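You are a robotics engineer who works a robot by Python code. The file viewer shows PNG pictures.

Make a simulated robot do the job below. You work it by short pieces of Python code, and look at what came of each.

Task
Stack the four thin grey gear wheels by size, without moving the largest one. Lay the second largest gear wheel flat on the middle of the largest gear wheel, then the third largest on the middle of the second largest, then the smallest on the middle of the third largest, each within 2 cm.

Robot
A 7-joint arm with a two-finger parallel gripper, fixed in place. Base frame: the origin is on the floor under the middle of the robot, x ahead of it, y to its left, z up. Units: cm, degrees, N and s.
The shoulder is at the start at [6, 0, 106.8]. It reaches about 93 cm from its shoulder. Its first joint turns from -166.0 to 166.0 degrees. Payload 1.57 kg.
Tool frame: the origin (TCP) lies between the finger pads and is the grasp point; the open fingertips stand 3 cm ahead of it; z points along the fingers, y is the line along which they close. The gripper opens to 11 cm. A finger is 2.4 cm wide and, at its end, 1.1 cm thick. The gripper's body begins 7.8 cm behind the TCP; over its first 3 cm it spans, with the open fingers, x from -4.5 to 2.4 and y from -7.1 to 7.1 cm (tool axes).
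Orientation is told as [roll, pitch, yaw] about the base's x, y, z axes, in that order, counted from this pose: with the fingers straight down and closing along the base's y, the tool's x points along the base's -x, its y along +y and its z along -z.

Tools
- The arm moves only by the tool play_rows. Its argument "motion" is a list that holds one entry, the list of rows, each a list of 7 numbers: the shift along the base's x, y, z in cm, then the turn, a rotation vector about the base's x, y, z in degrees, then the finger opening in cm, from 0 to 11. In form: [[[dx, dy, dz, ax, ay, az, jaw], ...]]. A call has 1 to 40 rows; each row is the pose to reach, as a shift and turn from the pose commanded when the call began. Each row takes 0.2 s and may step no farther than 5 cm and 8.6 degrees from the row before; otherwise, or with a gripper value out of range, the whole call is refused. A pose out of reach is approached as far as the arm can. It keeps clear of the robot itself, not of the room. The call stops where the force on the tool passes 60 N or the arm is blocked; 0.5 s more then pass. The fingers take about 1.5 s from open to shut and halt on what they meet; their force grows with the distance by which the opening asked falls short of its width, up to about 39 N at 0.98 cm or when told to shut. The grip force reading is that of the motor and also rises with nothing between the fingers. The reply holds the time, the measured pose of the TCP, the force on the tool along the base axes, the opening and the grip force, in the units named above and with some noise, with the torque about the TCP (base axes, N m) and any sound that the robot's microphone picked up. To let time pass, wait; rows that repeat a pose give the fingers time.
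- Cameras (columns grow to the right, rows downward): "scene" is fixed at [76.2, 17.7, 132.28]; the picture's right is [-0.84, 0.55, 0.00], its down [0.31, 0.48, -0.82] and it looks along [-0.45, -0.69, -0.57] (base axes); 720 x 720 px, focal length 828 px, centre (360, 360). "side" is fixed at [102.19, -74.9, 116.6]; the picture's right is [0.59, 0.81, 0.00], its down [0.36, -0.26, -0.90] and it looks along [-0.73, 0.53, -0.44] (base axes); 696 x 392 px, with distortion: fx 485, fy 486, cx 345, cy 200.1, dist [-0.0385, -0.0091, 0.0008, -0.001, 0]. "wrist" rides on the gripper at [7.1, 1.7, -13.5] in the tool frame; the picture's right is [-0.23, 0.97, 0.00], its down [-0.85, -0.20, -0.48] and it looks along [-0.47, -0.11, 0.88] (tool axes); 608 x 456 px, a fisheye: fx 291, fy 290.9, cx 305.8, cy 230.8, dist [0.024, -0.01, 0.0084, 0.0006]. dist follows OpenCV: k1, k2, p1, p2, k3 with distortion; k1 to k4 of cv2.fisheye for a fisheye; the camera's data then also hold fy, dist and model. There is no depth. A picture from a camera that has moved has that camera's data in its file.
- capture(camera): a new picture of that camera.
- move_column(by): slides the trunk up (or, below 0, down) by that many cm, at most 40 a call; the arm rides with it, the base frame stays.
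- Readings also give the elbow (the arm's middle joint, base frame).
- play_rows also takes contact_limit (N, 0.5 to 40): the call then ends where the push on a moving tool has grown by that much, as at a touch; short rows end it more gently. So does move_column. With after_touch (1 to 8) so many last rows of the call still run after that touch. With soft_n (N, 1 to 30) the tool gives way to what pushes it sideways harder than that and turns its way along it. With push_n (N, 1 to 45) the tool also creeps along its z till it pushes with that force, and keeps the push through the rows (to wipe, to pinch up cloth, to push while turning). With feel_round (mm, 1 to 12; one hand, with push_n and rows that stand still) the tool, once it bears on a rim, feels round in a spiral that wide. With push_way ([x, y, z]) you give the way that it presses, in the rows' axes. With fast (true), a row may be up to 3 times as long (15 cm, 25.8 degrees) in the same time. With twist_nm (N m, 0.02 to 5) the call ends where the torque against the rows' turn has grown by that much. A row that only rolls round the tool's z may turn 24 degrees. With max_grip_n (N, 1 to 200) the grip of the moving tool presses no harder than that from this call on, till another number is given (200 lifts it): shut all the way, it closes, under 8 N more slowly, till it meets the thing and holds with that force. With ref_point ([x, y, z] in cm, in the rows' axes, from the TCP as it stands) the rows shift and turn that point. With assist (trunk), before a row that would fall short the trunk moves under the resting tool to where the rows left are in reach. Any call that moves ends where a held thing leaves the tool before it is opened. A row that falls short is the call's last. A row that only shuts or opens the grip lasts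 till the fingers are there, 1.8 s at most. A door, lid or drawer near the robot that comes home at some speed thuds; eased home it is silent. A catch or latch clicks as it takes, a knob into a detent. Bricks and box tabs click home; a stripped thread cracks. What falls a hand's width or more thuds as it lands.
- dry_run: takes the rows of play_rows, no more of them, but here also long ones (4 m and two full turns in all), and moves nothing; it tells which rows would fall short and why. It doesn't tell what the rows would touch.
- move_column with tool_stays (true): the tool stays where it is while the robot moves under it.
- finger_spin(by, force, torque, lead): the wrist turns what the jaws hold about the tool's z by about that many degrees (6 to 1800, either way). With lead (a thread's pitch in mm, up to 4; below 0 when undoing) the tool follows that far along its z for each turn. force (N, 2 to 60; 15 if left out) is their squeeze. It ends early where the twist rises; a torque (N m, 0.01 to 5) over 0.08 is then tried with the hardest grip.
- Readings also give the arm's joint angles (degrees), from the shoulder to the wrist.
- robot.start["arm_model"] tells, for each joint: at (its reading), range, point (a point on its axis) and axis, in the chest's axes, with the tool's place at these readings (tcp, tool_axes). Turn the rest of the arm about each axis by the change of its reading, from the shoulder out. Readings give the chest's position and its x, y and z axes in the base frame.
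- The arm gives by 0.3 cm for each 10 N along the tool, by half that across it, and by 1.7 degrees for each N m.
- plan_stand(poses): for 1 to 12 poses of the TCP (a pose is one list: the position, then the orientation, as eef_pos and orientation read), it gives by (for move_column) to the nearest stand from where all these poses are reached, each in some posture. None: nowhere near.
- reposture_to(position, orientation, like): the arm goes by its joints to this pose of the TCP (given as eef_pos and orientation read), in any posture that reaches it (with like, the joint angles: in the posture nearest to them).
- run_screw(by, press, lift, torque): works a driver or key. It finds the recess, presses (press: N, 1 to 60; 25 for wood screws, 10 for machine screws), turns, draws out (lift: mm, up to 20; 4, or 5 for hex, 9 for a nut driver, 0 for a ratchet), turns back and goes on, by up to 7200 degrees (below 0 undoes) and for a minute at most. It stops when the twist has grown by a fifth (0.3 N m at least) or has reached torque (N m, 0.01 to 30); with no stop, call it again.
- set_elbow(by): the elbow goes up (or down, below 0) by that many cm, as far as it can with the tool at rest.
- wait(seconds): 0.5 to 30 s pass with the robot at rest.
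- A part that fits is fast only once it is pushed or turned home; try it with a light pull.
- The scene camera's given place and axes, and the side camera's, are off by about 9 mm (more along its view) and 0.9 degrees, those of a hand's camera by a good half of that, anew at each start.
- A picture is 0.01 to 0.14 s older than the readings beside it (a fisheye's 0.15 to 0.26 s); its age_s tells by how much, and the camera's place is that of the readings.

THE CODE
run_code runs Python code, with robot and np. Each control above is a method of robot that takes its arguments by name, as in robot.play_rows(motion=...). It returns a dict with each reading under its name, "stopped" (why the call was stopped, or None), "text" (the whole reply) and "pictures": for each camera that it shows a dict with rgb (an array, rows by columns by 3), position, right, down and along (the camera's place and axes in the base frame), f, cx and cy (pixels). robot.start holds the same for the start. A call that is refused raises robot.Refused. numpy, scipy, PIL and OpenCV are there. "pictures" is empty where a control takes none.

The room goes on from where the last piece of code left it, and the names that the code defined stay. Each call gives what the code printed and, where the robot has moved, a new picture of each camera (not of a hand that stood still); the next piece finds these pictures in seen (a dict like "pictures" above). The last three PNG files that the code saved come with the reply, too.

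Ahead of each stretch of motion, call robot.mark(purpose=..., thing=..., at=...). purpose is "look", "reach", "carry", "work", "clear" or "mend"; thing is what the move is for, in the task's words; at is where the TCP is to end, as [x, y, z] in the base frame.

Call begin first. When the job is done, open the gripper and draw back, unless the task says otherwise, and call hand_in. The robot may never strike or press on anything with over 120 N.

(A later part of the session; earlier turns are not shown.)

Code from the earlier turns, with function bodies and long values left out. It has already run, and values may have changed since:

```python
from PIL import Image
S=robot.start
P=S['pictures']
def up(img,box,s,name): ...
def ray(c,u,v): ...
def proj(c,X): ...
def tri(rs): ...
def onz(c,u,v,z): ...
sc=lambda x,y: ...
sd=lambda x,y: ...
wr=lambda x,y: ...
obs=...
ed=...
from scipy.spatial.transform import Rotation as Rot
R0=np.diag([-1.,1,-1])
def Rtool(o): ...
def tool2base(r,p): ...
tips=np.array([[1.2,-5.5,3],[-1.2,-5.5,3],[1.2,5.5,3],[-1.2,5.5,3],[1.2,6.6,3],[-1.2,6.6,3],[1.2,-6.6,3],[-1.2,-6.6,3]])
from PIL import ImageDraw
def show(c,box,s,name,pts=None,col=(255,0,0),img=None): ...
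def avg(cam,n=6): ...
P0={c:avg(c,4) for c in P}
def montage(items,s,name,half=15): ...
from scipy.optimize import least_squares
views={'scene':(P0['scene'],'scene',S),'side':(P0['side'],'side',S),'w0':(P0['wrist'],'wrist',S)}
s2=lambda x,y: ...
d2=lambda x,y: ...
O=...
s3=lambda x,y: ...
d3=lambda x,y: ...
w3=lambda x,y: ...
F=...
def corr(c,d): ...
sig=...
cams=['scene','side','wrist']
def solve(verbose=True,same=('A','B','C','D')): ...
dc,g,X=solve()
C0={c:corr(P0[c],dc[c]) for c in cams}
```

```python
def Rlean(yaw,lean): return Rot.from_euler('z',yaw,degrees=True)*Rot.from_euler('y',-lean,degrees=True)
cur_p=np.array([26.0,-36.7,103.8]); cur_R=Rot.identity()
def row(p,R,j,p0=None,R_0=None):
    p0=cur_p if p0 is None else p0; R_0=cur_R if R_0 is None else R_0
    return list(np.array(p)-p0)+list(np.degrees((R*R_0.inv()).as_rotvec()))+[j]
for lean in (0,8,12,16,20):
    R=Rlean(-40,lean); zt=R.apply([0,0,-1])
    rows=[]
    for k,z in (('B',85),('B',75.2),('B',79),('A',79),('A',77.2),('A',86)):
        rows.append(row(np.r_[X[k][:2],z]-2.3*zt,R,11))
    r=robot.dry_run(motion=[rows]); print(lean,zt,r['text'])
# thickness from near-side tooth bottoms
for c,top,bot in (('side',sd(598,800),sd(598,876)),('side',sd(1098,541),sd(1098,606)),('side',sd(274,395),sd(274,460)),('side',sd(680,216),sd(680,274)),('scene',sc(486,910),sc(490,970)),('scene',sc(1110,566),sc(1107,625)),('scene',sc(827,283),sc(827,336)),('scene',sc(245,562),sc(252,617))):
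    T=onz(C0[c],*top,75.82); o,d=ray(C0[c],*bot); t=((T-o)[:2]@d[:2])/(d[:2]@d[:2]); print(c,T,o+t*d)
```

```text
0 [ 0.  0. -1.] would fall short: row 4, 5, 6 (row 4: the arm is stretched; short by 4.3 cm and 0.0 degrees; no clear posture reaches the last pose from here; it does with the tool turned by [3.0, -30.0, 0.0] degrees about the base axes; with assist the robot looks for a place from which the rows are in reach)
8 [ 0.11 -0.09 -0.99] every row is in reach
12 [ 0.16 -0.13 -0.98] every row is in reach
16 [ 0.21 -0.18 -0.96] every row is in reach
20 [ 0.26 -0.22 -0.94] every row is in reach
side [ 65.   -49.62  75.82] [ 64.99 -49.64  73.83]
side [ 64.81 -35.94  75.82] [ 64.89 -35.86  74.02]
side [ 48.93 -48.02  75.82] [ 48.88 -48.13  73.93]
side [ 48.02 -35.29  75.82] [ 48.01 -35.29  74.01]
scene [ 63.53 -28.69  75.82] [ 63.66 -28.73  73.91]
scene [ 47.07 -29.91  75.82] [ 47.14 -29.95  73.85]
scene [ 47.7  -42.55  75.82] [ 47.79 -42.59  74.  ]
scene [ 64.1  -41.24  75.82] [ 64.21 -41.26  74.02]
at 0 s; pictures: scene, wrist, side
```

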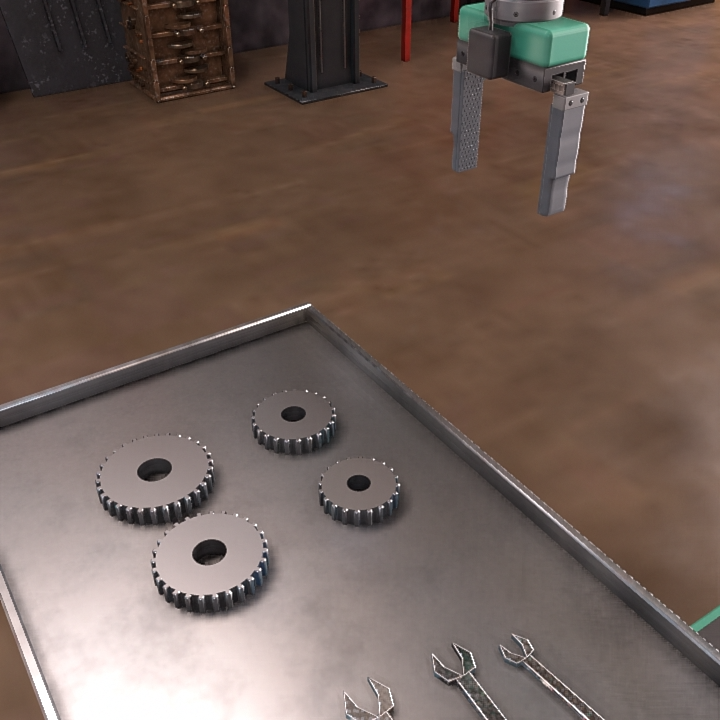

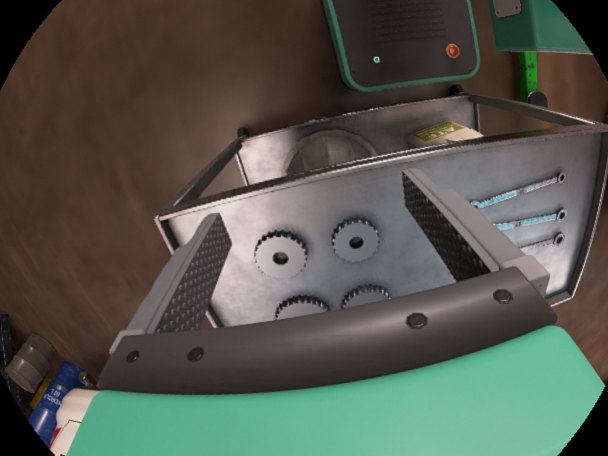

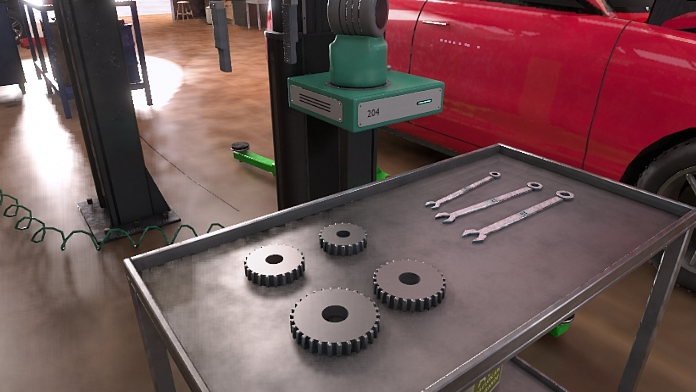

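```python
from scipy.spatial.transform import Slerp
RG=Rlean(-40,14); ZT=RG.apply([0,0,-1]); YT=RG.apply([0,1,0])
def tcp_for(xy,z): return np.r_[xy[:2],z]-2.3*ZT   # z: height of the pad point 0.7 cm behind the tips
def bez(ctrl,n=400):
    from math import comb
    ctrl=np.array(ctrl,float);k=len(ctrl)-1;t=np.linspace(0,1,n)[:,None]
    return sum(comb(k,i)*t**i*(1-t)**(k-i)*ctrl[i] for i in range(k+1))
def path_rows(ctrl,R1=None,j0=11,j1=None,vmax=4.0,jspan=(0,1),nmin=3,rspan=0.9):
    pts=bez([cur_p]+list(ctrl)); s=np.r_[0,np.cumsum(np.linalg.norm(np.diff(pts,axis=0),axis=1))]
    n=max(nmin,int(np.ceil(1.5*s[-1]/vmax)))
    R1=cur_R if R1 is None else R1; j1=j0 if j1 is None else j1
    sl=Slerp([0,1],Rot.concatenate([cur_R,R1])); rows=[]
    for i in range(1,n+1):
        t=i/n; e=3*t*t-2*t**3
        p=[np.interp(e*s[-1],s,pts[:,a]) for a in range(3)]
        tr=min(1,t/rspan); er=3*tr*tr-2*tr**3
        j=j0+(j1-j0)*np.clip((t-jspan[0])/(jspan[1]-jspan[0]),0,1)
        rows.append([float(x) for x in row(p,sl(er),j)])
    return rows
def play(rows,**kw):
    global cur_p,cur_R
    r=robot.play_rows(motion=[rows],**kw)
    if r['stopped'] is None:
        cur_p=cur_p+np.array(rows[-1][:3]); cur_R=Rot.from_rotvec(np.radians(rows[-1][3:6]))*cur_R
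    else:
        cur_p=np.array(r['eef_pos'],float)
    print(r['text']); print('cmd',cur_p)
    return r
hov=tcp_for(X['B'],79.5)
rows=path_rows([[42,-35,101],hov+[0,0,12],hov],RG)
print(len(rows),robot.dry_run(motion=[rows])['text'])
robot.mark(purpose='reach',thing='second largest gear wheel',at=[float(x) for x in hov])
r1=play(rows)
```

```text
17 every row is in reach
clock: 3.8
eef_pos: [60.52, -32.58, 81.85]
orientation: [-0.1, -13.8, -39.9]
force: [0.0, -1.0, -0.8]
wrist_torque: [0.02, 0.01, 0.02]
width: 11.0
gripper_force: 0.0
joint angles: [29.5, 38.2, 23.3, 63.0, 3.5, 41.9, 7.7]
elbow: [27.92, -12.28, 123.05]
joints allow a turn about the tool's z of: [160.0, -180.0]
trunk travel left (down, up): [-47.5, 11.5]
chest position: [0.0, 0.0, 106.8]
chest axes: [[1.0, 0.0, -0.0001], [0.0, 1.0, 0.0], [0.0001, 0.0, 1.0]]
cmd [ 60.44 -32.56  81.73]
at 4 s; pictures: scene, wrist, side
```

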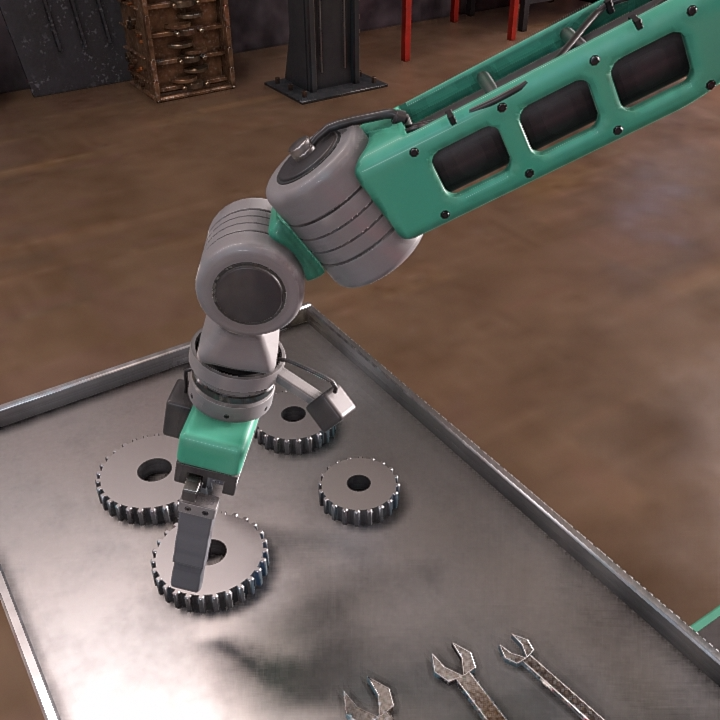

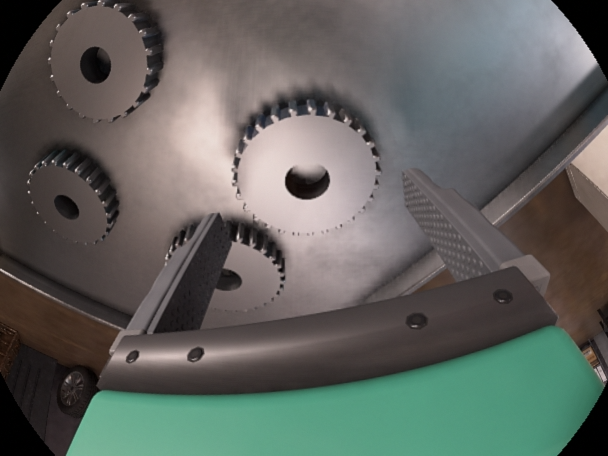

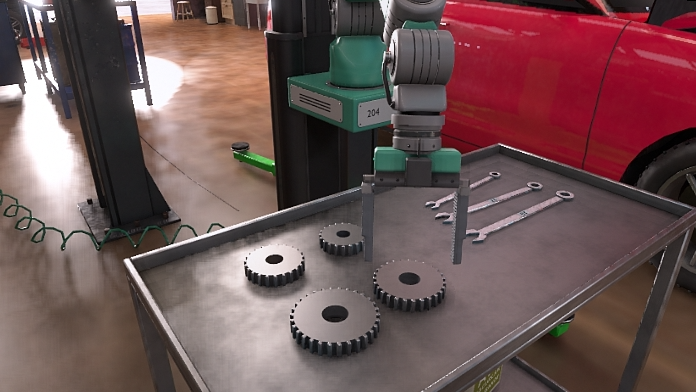

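```python
def snap(n=4):
    out={};rs=[]
    for cam in cams:
        ps=[]
        for i in range(n):
            r=robot.capture(camera=cam); ps.append(r['pictures'][cam]); rs.append(r)
        c=dict(ps[-1]); c['rgb']=np.mean([p['rgb'].astype(float) for p in ps],0).round().astype(np.uint8)
        for k in ('position','right','down','along'): c[k]=np.mean([p[k] for p in ps],0)
        out[cam]=c
    rd={k:np.mean([r[k] for r in rs],0) for k in ('eef_pos','orientation','width','force')} if 'eef_pos' in rs[0] else None
    return out,rd
P1,rd1=snap(); print(rd1)
if rd1 is None: rd1=r1
def fpts(rd): return tool2base(rd,[[sx*g[0],sy*(rd['width']/2+g[1]+1.0*ou),g[2]] for sx in(-1,1) for sy in (-1,1) for ou in (0,1)])
DIA={'A':11.55,'B':10.3,'C':9.15,'D':8.05}
def circ(c,r,n=36): a=np.linspace(0,2*np.pi,n,endpoint=False); return c+np.stack([r*np.cos(a),r*np.sin(a),0*a],1)
pts=np.vstack([fpts(rd1)]+[X[k] for k in 'ABCD']+[circ(X[k],DIA[k]/2) for k in 'ABCD'])
C1={c:corr(P1[c],dc[c]) for c in cams}
show(P1['wrist'],(10,0,440,320),3,'a.png',proj(C1['wrist'],pts))
show(P1['side'],(350,220,480,320),10,'b.png',proj(C1['side'],pts))
show(P1['scene'],(140,500,280,620),9,'c.png',proj(C1['scene'],pts))
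```

```text
None
at 4 s; pictures: a.png, b.png, c.png
```

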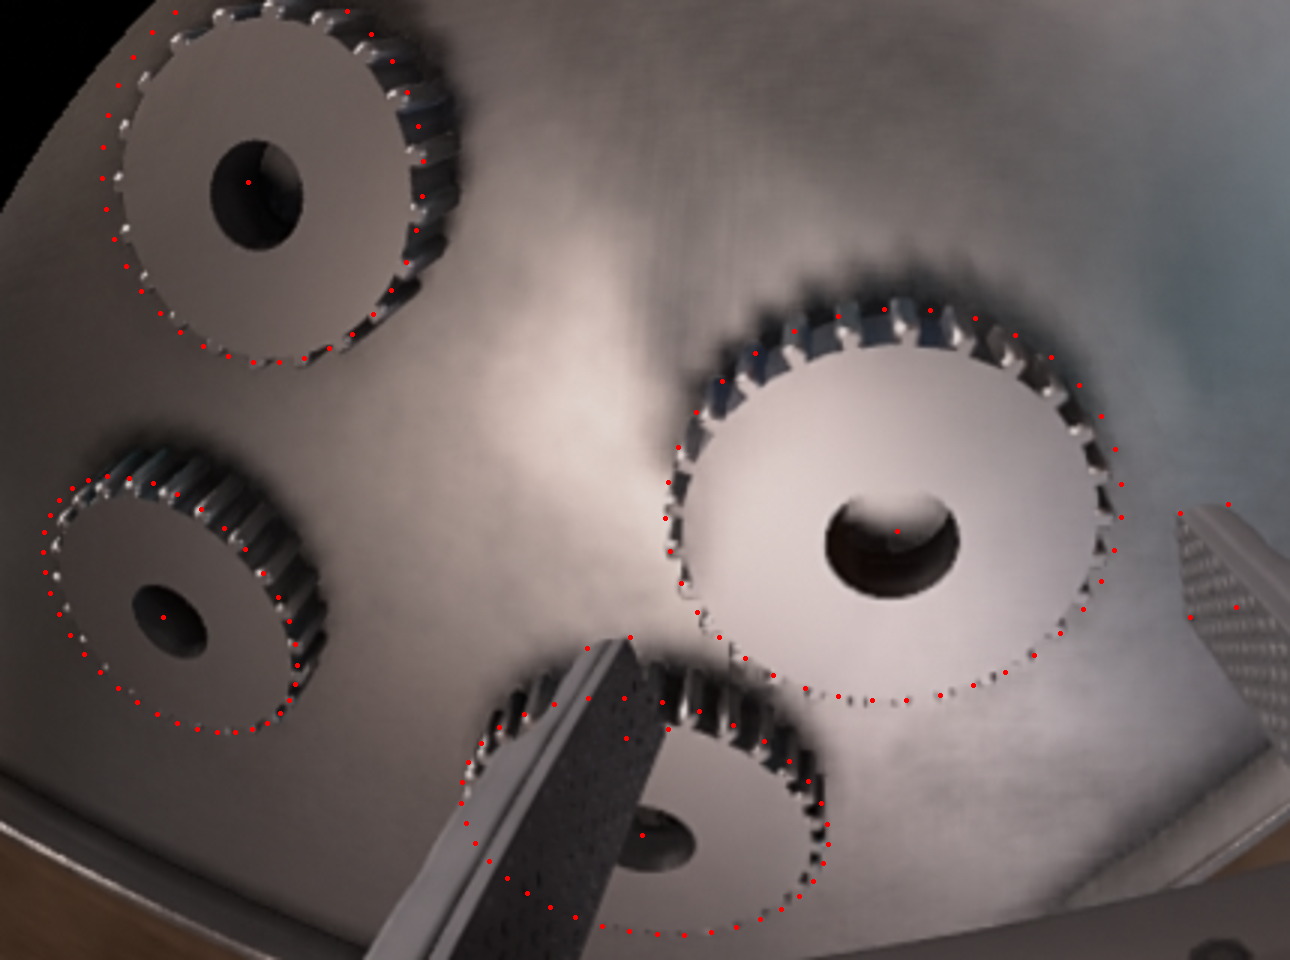

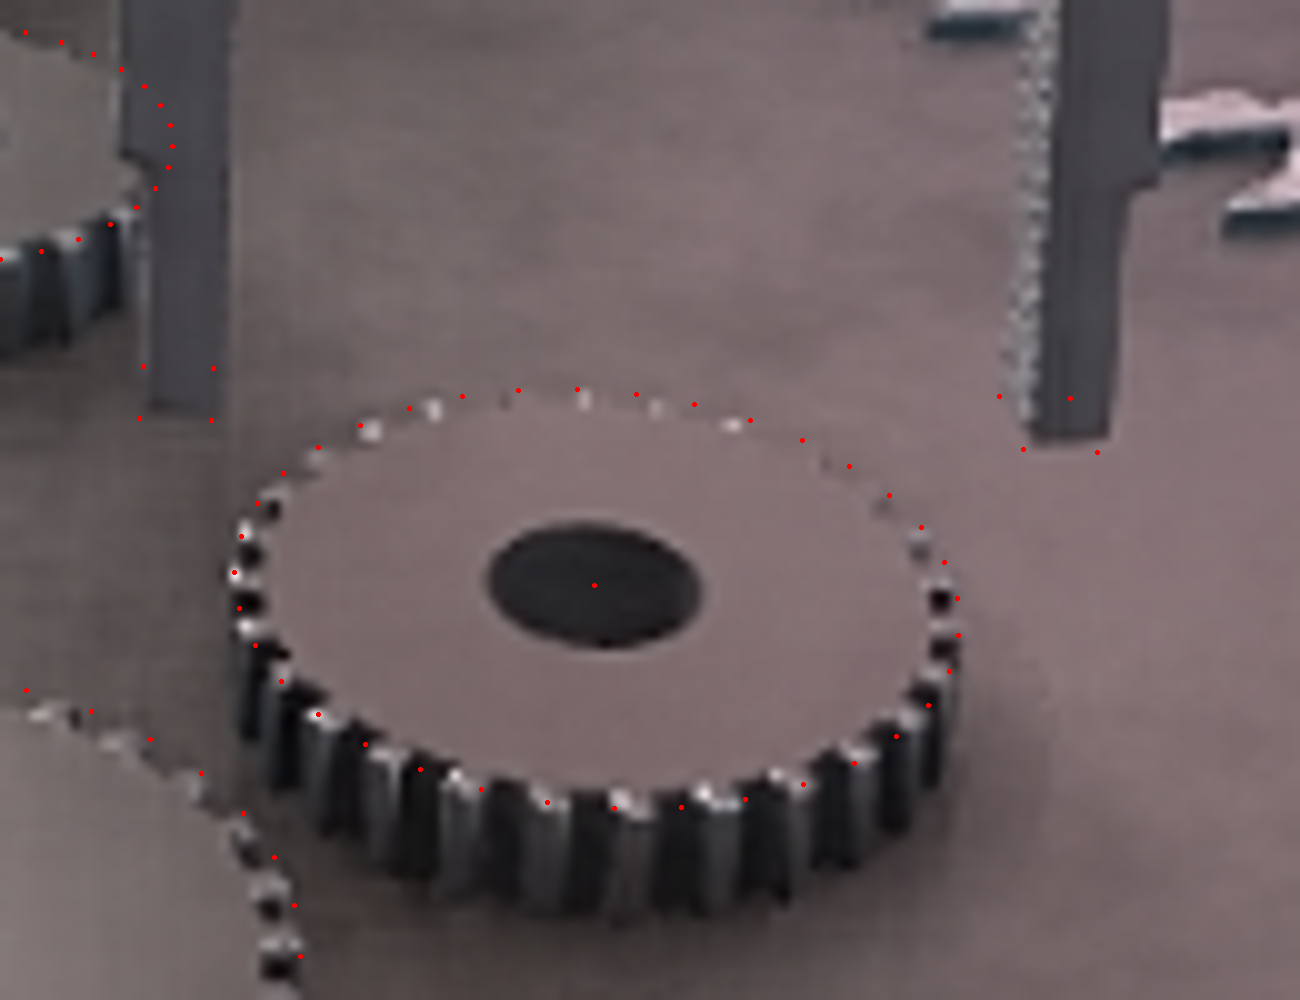

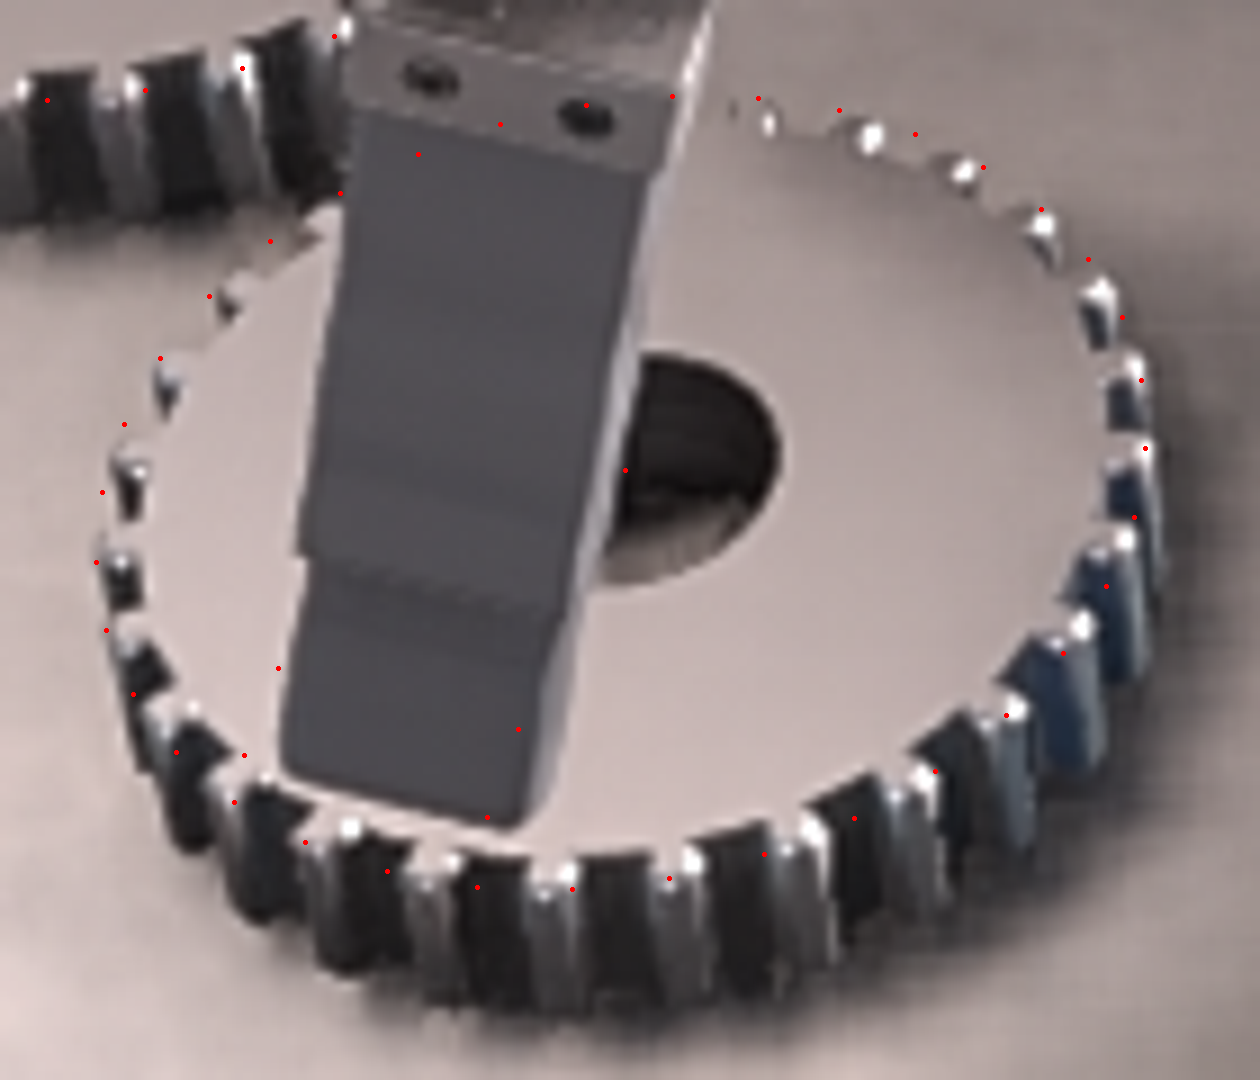

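```python
views['w1']=(P1['wrist'],'wrist',r1)
w4=lambda x,y:(10+x/3,y/3)
O+=[('w1','D',w4(257,196),.5),('w1','C',w4(170,622),.5),('w1','B',w4(892,545),.6),('w1','A',w4(649,839),1.5)]
d4=lambda x,y:(350+x/10,220+y/10); s4=lambda x,y:(140+x/9,500+y/9)
F+=[('side',r1,(-1,-1,0),d4(222,414),.6),('side',r1,(-1,1,0),d4(1033,442),.6),('scene',r1,(-1,1,1),s4(276,772),1.0),('scene',r1,(1,1,1),s4(524,836),1.0)]
dc,g,X=solve()
C1={c:corr(P1[c],dc[c]) for c in cams}
# tooth tips of B in the wrist view
tB=[(905,327),(965,338),(1015,358),(1057,390),(1087,428),(1106,472),(1112,522),(850,333),(794,352),(745,380),(706,418),(679,461),(668,510),(668,560),(681,603)]
Q=np.array([onz(C1['wrist'],*w4(*p),X['B'][2]) for p in tB])
s=least_squares(lambda v:np.hypot(Q[:,0]-v[0],Q[:,1]-v[1])-v[2],[61,-33,5]); print(s.x,s.fun)
pts=np.vstack([fpts(r1)]+[X[k] for k in 'ABCD']+[circ(X[k],DIA[k]/2) for k in 'ABCD'])
show(P1['wrist'],(200,80,430,260),6,'a.png',proj(C1['wrist'],pts))
```

```text
cost 40.49487895844612 63
{'scene': array([-1.28, -0.08, -0.17, -0.25, -0.1 ,  0.51]), 'side': array([-0.04,  0.12,  0.55,  0.21,  0.46,  0.38]), 'wrist': array([-0.33, -0.25,  0.85, -0.45, -0.5 ,  0.65])} [1.13 0.1  2.95]
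A [ 61.02 -46.25  75.83] [0.06 0.06 0.11]
B [ 61.01 -33.23  75.82] [0.04 0.04 0.11]
C [ 44.98 -46.25  75.81] [0.06 0.06 0.11]
D [ 45.02 -33.22  75.81] [0.05 0.04 0.11]
K [ 31.94 -64.9   76.22] [0.17 0.16 0.2 ]
r1 [41.98 10.8  74.52] [0.11 0.19 0.2 ]
r2 [50.89 12.69 74.53] [0.12 0.19 0.19]
r3 [57.31 13.6  74.58] [0.12 0.19 0.19]
t1 [ 43.48 -12.41  74.41] [0.11 0.09 0.18]
t2 [ 44.96 -12.19  74.3 ] [0.11 0.09 0.18]
t3 [ 48.06 -14.43  74.3 ] [0.1  0.09 0.17]
t4 [ 50.1  -14.56  74.31] [0.1  0.09 0.17]
t5 [ 55.64 -15.64  74.32] [0.09 0.09 0.16]
t6 [ 57.9  -15.65  74.35] [0.08 0.09 0.16]
[ 61.   -33.31   5.14] [ 0.06  0.02  0.03  0.   -0.02 -0.02 -0.02  0.01 -0.03 -0.02 -0.03 -0.01
 -0.05  0.01  0.06]
at 4 s; pictures: a.png
```

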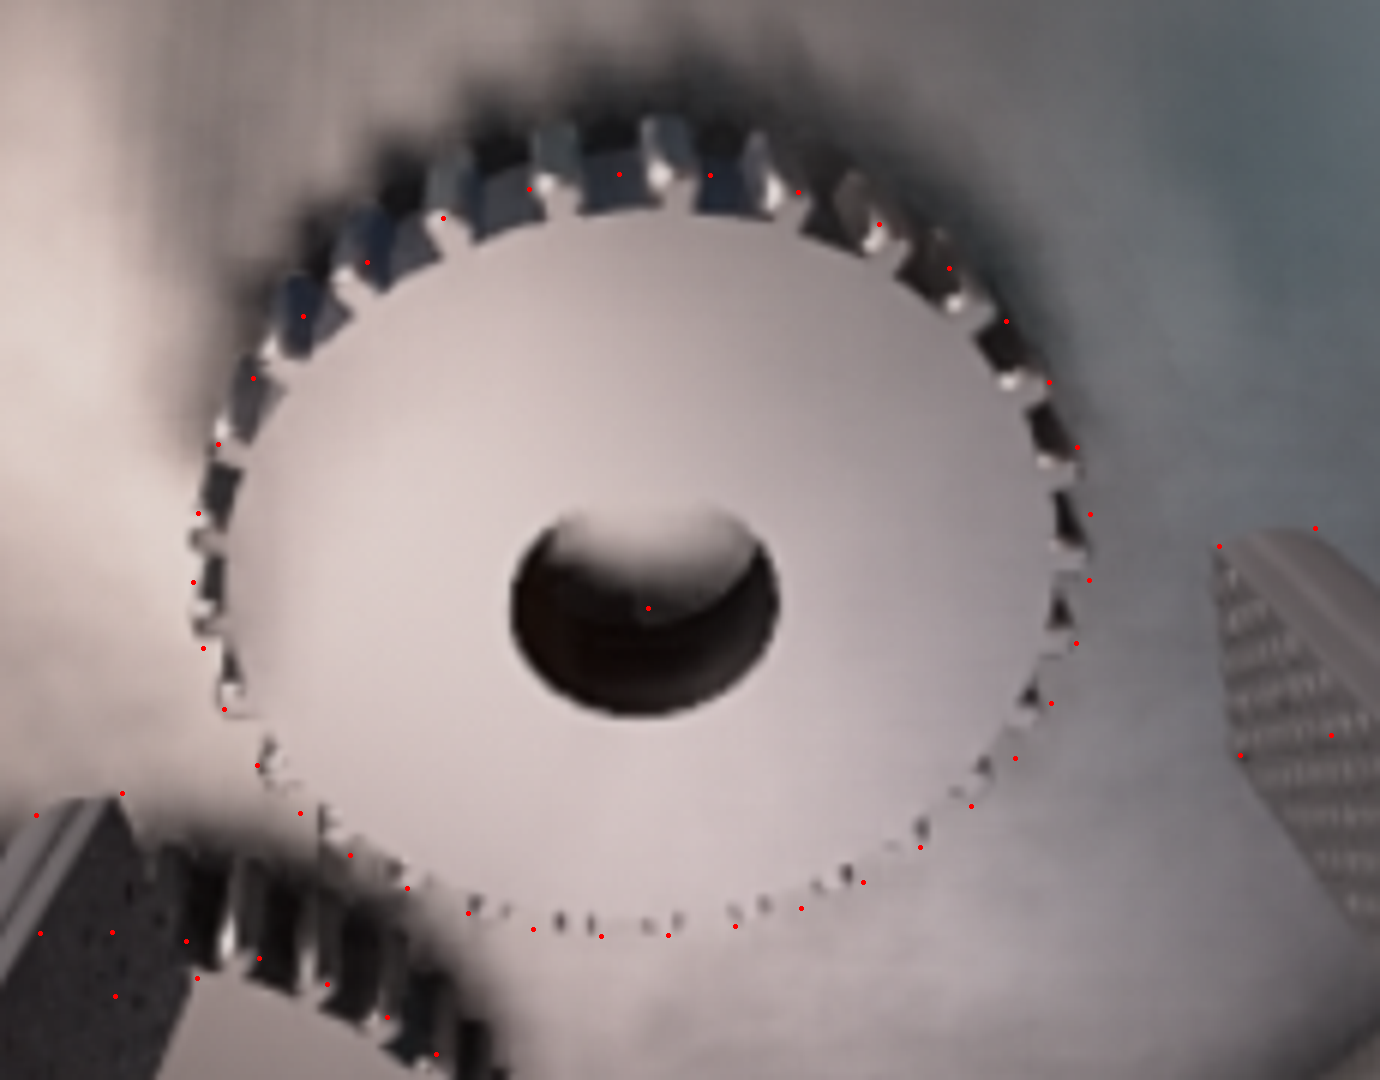

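```python
XB=np.array([61.0,-33.25])
gp=tcp_for(XB,75.08)-[0.05,0,0]
robot.mark(purpose='reach',thing='second largest gear wheel',at=[float(x) for x in gp])
rows=path_rows([gp+[0,0,3.5],gp+[0,0,2.5],gp],vmax=1.2)
r=play(rows,contact_limit=8)
if r['stopped'] is None:
    r2=play([[0,0,0,0,0,0,9.0]])
```

```text
clock: 6.1
eef_pos: [60.46, -32.85, 77.3]
orientation: [-0.1, -13.8, -39.8]
force: [0.1, -0.7, -0.2]
wrist_torque: [0.01, -0.03, 0.04]
width: 11.0
gripper_force: 0.1
joint angles: [29.8, 43.0, 24.3, 60.9, 3.2, 38.1, 7.7]
elbow: [28.74, -13.39, 120.86]
joints allow a turn about the tool's z of: [160.0, -180.0]
trunk travel left (down, up): [-47.5, 11.5]
chest position: [-0.01, 0.0, 106.8]
chest axes: [[1.0, 0.0, 0.0], [0.0, 1.0, 0.0], [0.0, 0.0, 1.0]]
cmd [ 60.52 -32.89  77.31]
clock: 7.1
eef_pos: [60.47, -32.83, 77.28]
orientation: [-0.1, -13.8, -39.8]
force: [-0.3, 0.0, 1.7]
mean force: [-0.04, 0.1, 0.29]
wrist_torque: [0.04, 0.14, 0.03]
width: 9.93
gripper_force: 35.8
joint angles: [29.8, 43.0, 24.3, 60.9, 3.1, 38.1, 7.7]
elbow: [28.74, -13.39, 120.86]
joints allow a turn about the tool's z of: [160.0, -180.0]
trunk travel left (down, up): [-47.5, 11.5]
chest position: [0.0, 0.0, 106.8]
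chest axes: [[1.0, 0.0001, -0.0001], [-0.0001, 1.0, 0.0], [0.0001, 0.0, 1.0]]
cmd [ 60.52 -32.89  77.31]
at 7 s; pictures: scene, wrist, side
```

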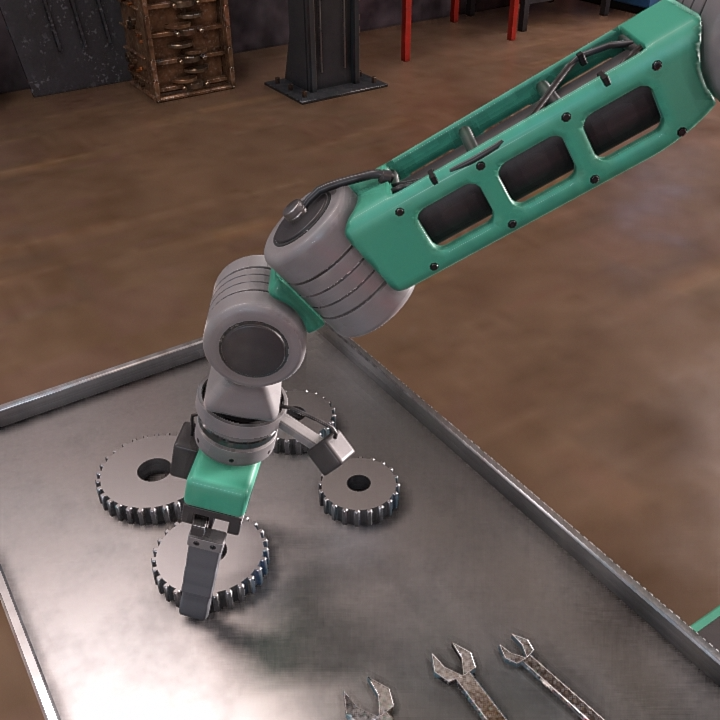

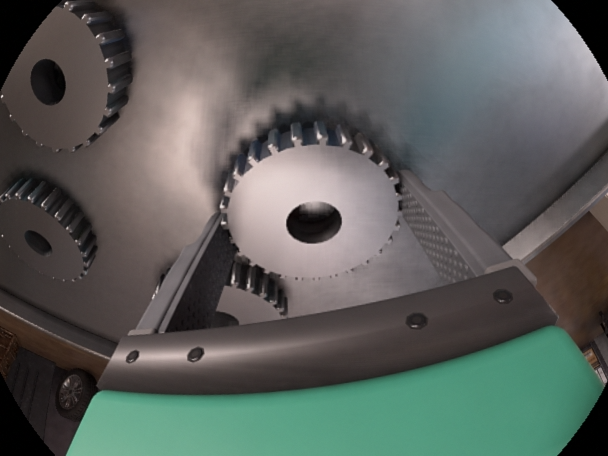

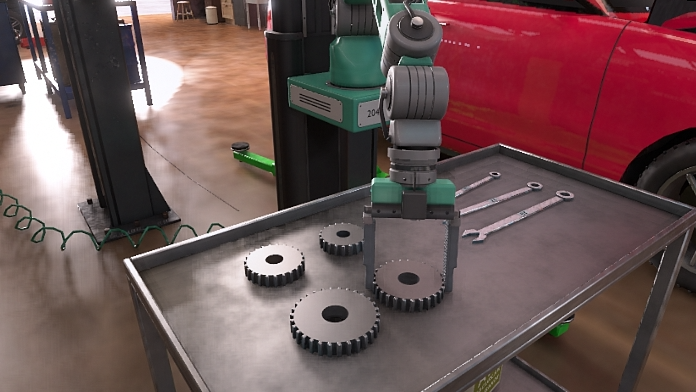

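```python
XA=np.array([61.02,-46.26])
dAB=np.r_[XA-XB,0]
end=gp+dAB+[0,0,3.0]
ctrl=[gp+[0,0,5],gp+[0,0,7],end+[0,0,4.5],end]
pts=bez([cur_p]+ctrl,15)-gp; print(pts[:,1:].T)
rows=path_rows(ctrl,j0=9.0,vmax=2.8)
print(len(rows),robot.dry_run(motion=[rows])['text'])
robot.mark(purpose='carry',thing='second largest gear wheel',at=[float(x) for x in gp+dAB+[0,0,2]])
r3=play(rows)
```

```text
[[  0.    -0.02  -0.14  -0.43  -0.95  -1.74  -2.78  -4.07  -5.55  -7.16
   -8.81 -10.37 -11.7  -12.65 -13.01]
 [  0.     1.34   2.51   3.51   4.35   5.04   5.57   5.94   6.14   6.16
    5.99   5.61   5.     4.14   3.  ]]
10 every row is in reach
clock: 9.6
eef_pos: [60.57, -45.96, 80.26]
orientation: [0.0, -13.9, -40.3]
force: [-0.9, -0.8, -4.2]
wrist_torque: [0.04, 0.06, -0.06]
width: 9.93
gripper_force: 35.7
joint angles: [40.1, 62.5, 11.6, 38.5, 0.0, 53.5, 0.1]
elbow: [29.01, -19.01, 114.56]
joints allow a turn about the tool's z of: [170.0, -170.0]
trunk travel left (down, up): [-47.5, 11.5]
chest position: [0.03, -0.04, 106.8]
chest axes: [[1.0, 0.0, -0.0004], [0.0, 1.0, 0.0004], [0.0004, -0.0004, 1.0]]
cmd [ 60.54 -45.9   80.31]
at 10 s; pictures: scene, wrist, side
```

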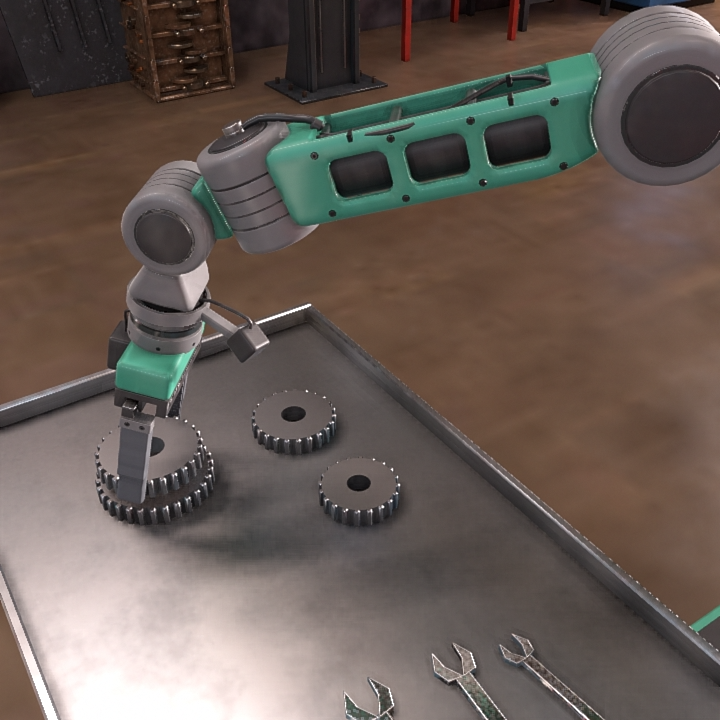

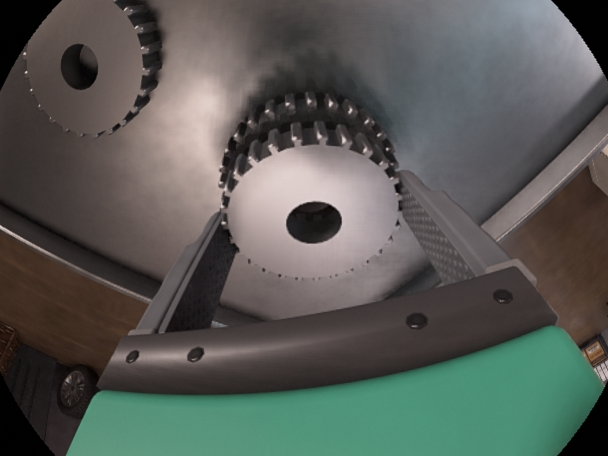

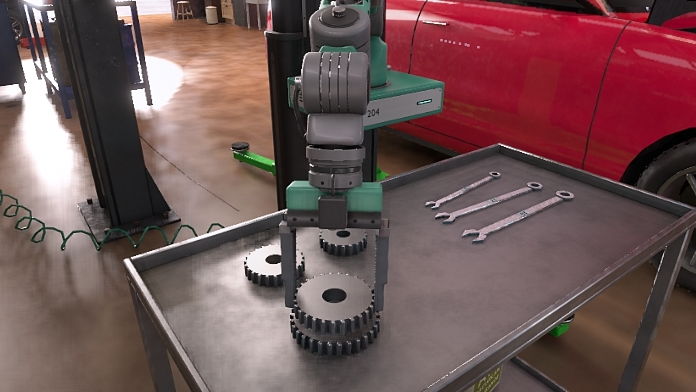

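```python
robot.mark(purpose='carry',thing='second largest gear wheel',at=[float(x) for x in cur_p+[0,0,-1]])
rows=[[0,0,-z,0,0,0,9.0] for z in (0.35,0.65,0.85,1.0,1.12,1.24,1.36)]
r4=play(rows,contact_limit=4)
```

```text
clock: 11.7
eef_pos: [60.52, -45.74, 79.24]
orientation: [-0.1, -13.9, -40.3]
force: [-0.3, -0.1, -5.1]
wrist_torque: [0.04, 0.03, -0.01]
width: 9.93
gripper_force: 36.6
joint angles: [40.0, 63.0, 12.0, 38.5, 0.2, 52.5, 0.0]
elbow: [29.08, -19.21, 114.31]
joints allow a turn about the tool's z of: [170.0, -170.0]
trunk travel left (down, up): [-47.5, 11.5]
chest position: [0.02, -0.02, 106.8]
chest axes: [[1.0, 0.0, -0.0003], [0.0, 1.0, 0.0002], [0.0003, -0.0002, 1.0]]
stopped in row 7: the force on the tool changed by as much as was asked; the commanded pose now lies on the row's line, as far along as the tool got
cmd [ 60.52 -45.74  79.24]
at 12 s; pictures: scene, wrist, side
```

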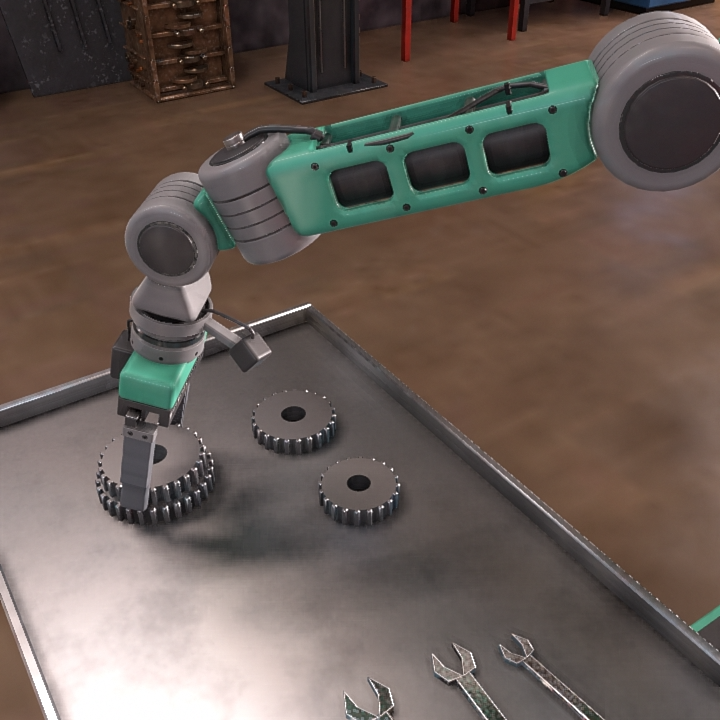

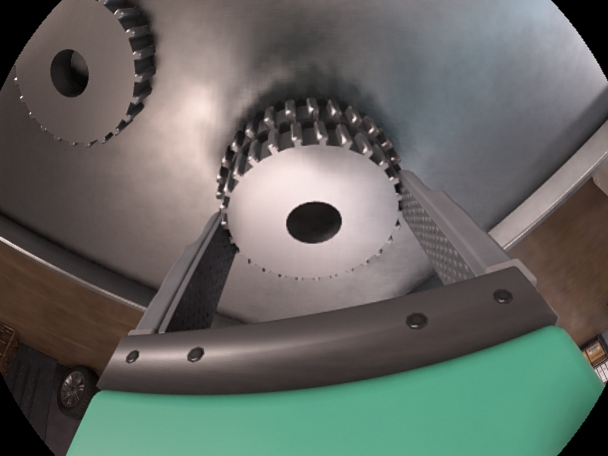

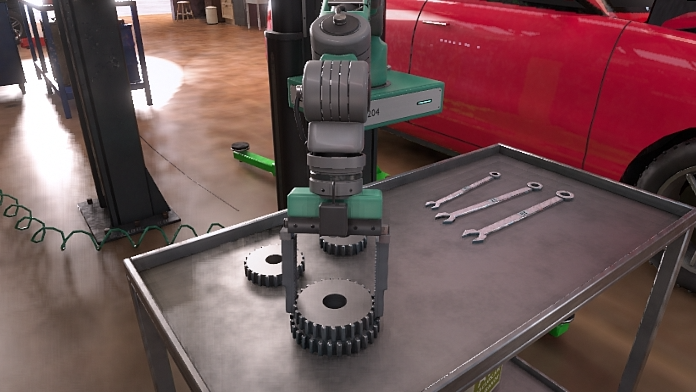

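```python
cur_p=np.array([60.54,-45.9,79.27])
Cn={c:corr(seen[c],dc[c]) for c in cams}
print('C',onz(Cn['wrist'],70,73.5,75.81),'B',onz(Cn['wrist'],314.5,222.5,77.8),onz(Cn['side'],335,301,77.8))
XA3=np.r_[XA,75.82]
pts=np.vstack([circ(X['C'],DIA['C']/2),X['C'],circ(XA3,DIA['A']/2),circ(XA3+[0,0,2],DIA['B']/2),XA3+[0,0,2]])
show(seen['wrist'],(0,0,430,300),3,'a.png',proj(Cn['wrist'],pts))
show(seen['side'],(270,260,400,370),9,'b.png',proj(Cn['side'],pts))
gC=tcp_for(X['C'],75.08)
ctrl=[cur_p+[0,0,7],cur_p+[0,0,7],gC+[0,0,10],gC+[0,0,9],gC]
pts=bez([cur_p]+ctrl,21); print((pts-cur_p)[:,[0,2]].T); print((pts-gC)[:,[0,2]].T)
```

```text
C [ 44.86 -46.26  75.81] B [ 60.86 -46.32  77.8 ] [ 60.93 -46.19  77.8 ]
[[  0.    -0.02  -0.14  -0.43  -0.93  -1.66  -2.61  -3.76  -5.08  -6.51
   -7.99  -9.48 -10.91 -12.23 -13.38 -14.33 -15.06 -15.56 -15.85 -15.97
  -15.99]
 [  0.     1.58   2.87   3.92   4.76   5.42   5.94   6.33   6.61   6.77
    6.83   6.78   6.6    6.29   5.81   5.16   4.29   3.18   1.8    0.1
   -1.96]]
[[15.99 15.97 15.85 15.56 15.06 14.33 13.38 12.23 10.91  9.48  7.99  6.51
   5.08  3.76  2.61  1.66  0.93  0.43  0.14  0.02  0.  ]
 [ 1.96  3.54  4.83  5.88  6.72  7.38  7.9   8.29  8.57  8.73  8.79  8.74
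   8.56  8.25  7.77  7.12  6.25  5.14  3.76  2.06  0.  ]]
at 12 s; pictures: a.png, b.png
```

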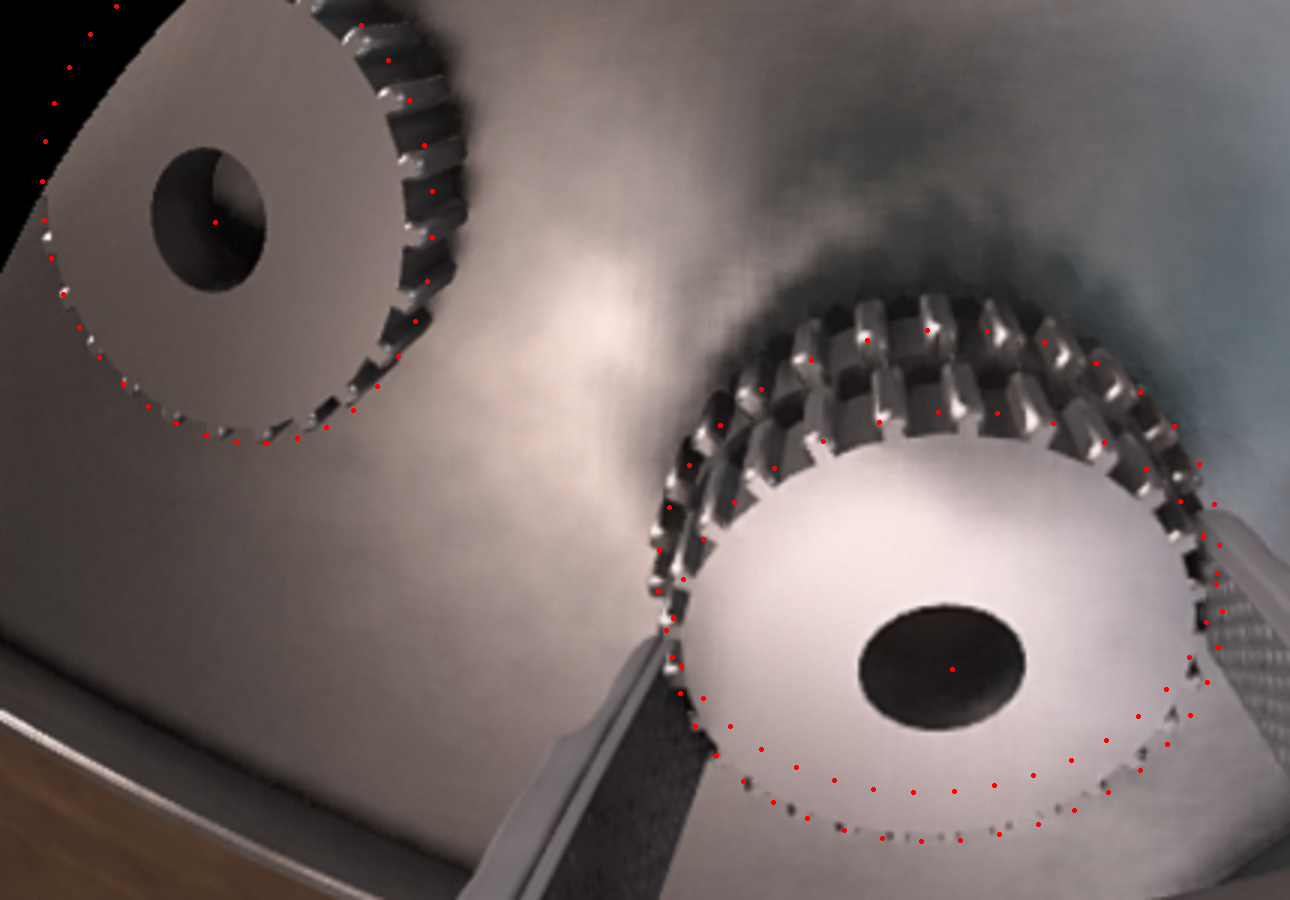

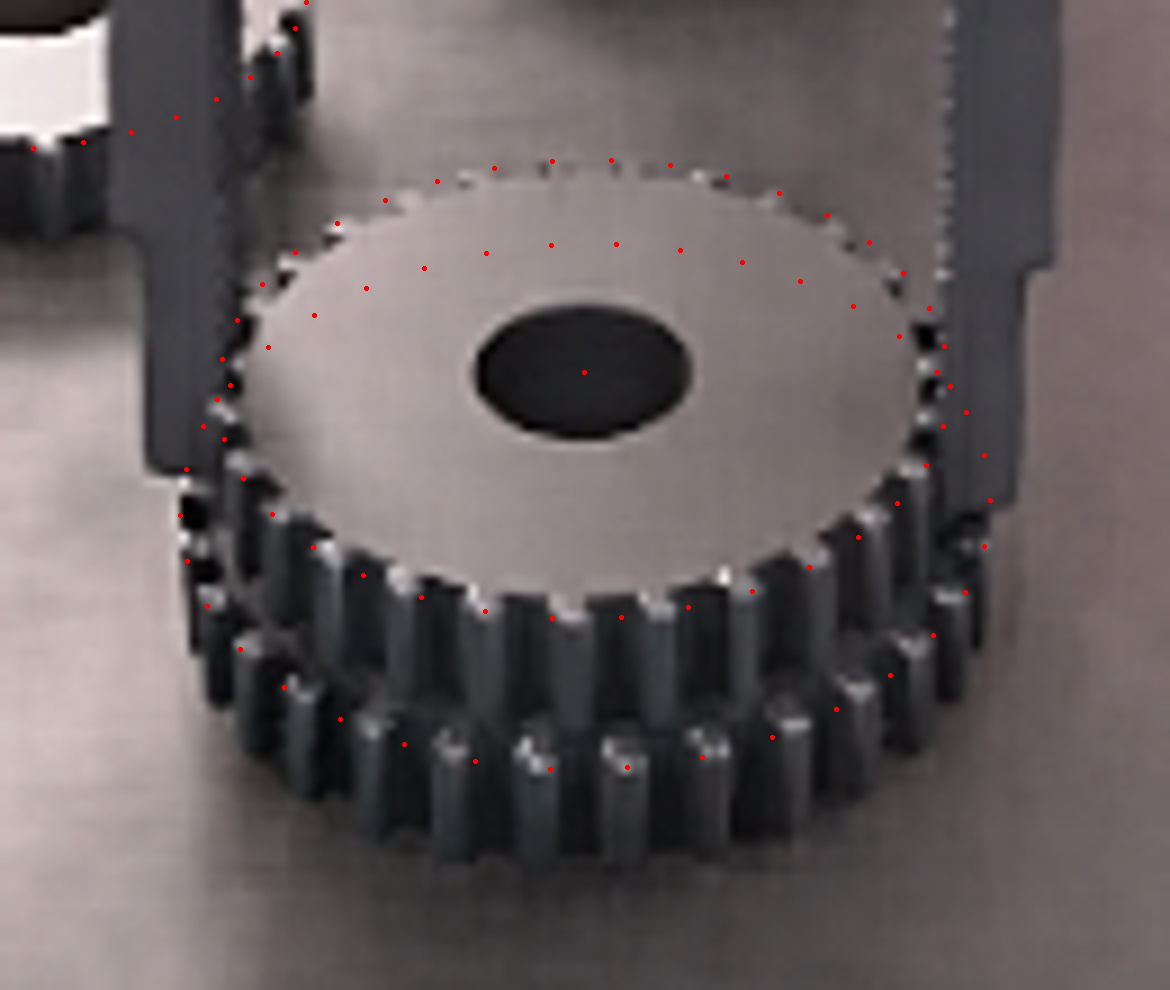

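```python
robot.mark(purpose='clear',thing='second largest gear wheel',at=[float(x) for x in cur_p])
r=play([[0,0,0,0,0,0,11.0]])
XC=np.array([44.93,-46.27])
gC=tcp_for(XC,75.1)
ctrl=[cur_p+[0,0,7],cur_p+[0,0,6],gC+[0,0,9],gC+[0,0,9],gC]
rows=path_rows(ctrl,j0=11,vmax=2.8)
rows=rows[:-1]+[list((np.array(rows[-2])*0.3+np.array(rows[-1])*0.7)),rows[-1]]
rows=[[float(x) for x in r_] for r_ in rows]
print(np.array(rows)[:,[0,2]].T,robot.dry_run(motion=[rows])['text'])
robot.mark(purpose='reach',thing='third largest gear wheel',at=[float(x) for x in gC])
r=play(rows)
if r['stopped'] is None and abs(r['force'][2])<4:
    r5=play([[0,0,0,0,0,0,7.8]])
```

```text
clock: 12.6
eef_pos: [60.54, -45.77, 79.26]
orientation: [-0.1, -13.9, -40.3]
force: [-0.8, -1.1, 0.9]
mean force: [-0.28, 0.34, -1.26]
wrist_torque: [0.01, -0.02, -0.02]
width: 11.01
gripper_force: 0.1
joint angles: [40.0, 63.2, 11.9, 38.4, 0.2, 52.6, 0.0]
elbow: [29.08, -19.21, 114.31]
joints allow a turn about the tool's z of: [170.0, -170.0]
trunk travel left (down, up): [-47.5, 11.5]
chest position: [0.0, -0.01, 106.81]
chest axes: [[1.0, 0.0, -0.0001], [0.0, 1.0, 0.0001], [0.0001, -0.0001, 1.0]]
cmd [ 60.54 -45.9   79.27]
[[ -0.    -0.01  -0.19  -1.26  -3.47  -6.09  -8.85 -11.6  -14.08 -15.56
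  -15.96 -16.03 -16.04 -16.04 -16.04]
 [  0.38   1.44   3.06   4.8    5.75   6.14   6.21   5.93   5.03   3.17
    1.13  -0.5   -1.56  -1.82  -1.94]] every row is in reach
clock: 15.8
eef_pos: [44.67, -45.92, 77.38]
orientation: [0.0, -14.0, -40.0]
force: [0.3, -0.9, -0.2]
wrist_torque: [0.01, 0.01, 0.03]
width: 11.01
gripper_force: 0.0
joint angles: [51.5, 34.8, 28.3, 69.6, -3.3, 33.5, -9.3]
elbow: [21.56, -19.36, 123.74]
joints allow a turn about the tool's z of: [180.0, -160.0]
trunk travel left (down, up): [-47.5, 11.5]
chest position: [0.0, -0.02, 106.8]
chest axes: [[1.0, 0.0, -0.0001], [0.0, 1.0, 0.0001], [0.0001, -0.0001, 1.0]]
cmd [ 44.5  -45.91  77.33]
clock: 16.7
eef_pos: [44.69, -45.91, 77.38]
orientation: [0.1, -14.0, -40.0]
force: [0.9, 0.2, 0.1]
mean force: [-0.04, 0.18, 0.03]
wrist_torque: [0.12, -0.14, -0.02]
width: 8.75
gripper_force: 37.7
joint angles: [51.5, 34.8, 28.3, 69.6, -3.4, 33.5, -9.2]
elbow: [21.56, -19.36, 123.74]
joints allow a turn about the tool's z of: [180.0, -160.0]
trunk travel left (down, up): [-47.5, 11.5]
chest position: [-0.01, 0.0, 106.8]
chest axes: [[1.0, 0.0001, 0.0], [-0.0001, 1.0, 0.0], [0.0, 0.0, 1.0]]
cmd [ 44.5  -45.91  77.33]
at 17 s; pictures: scene, wrist, side
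```

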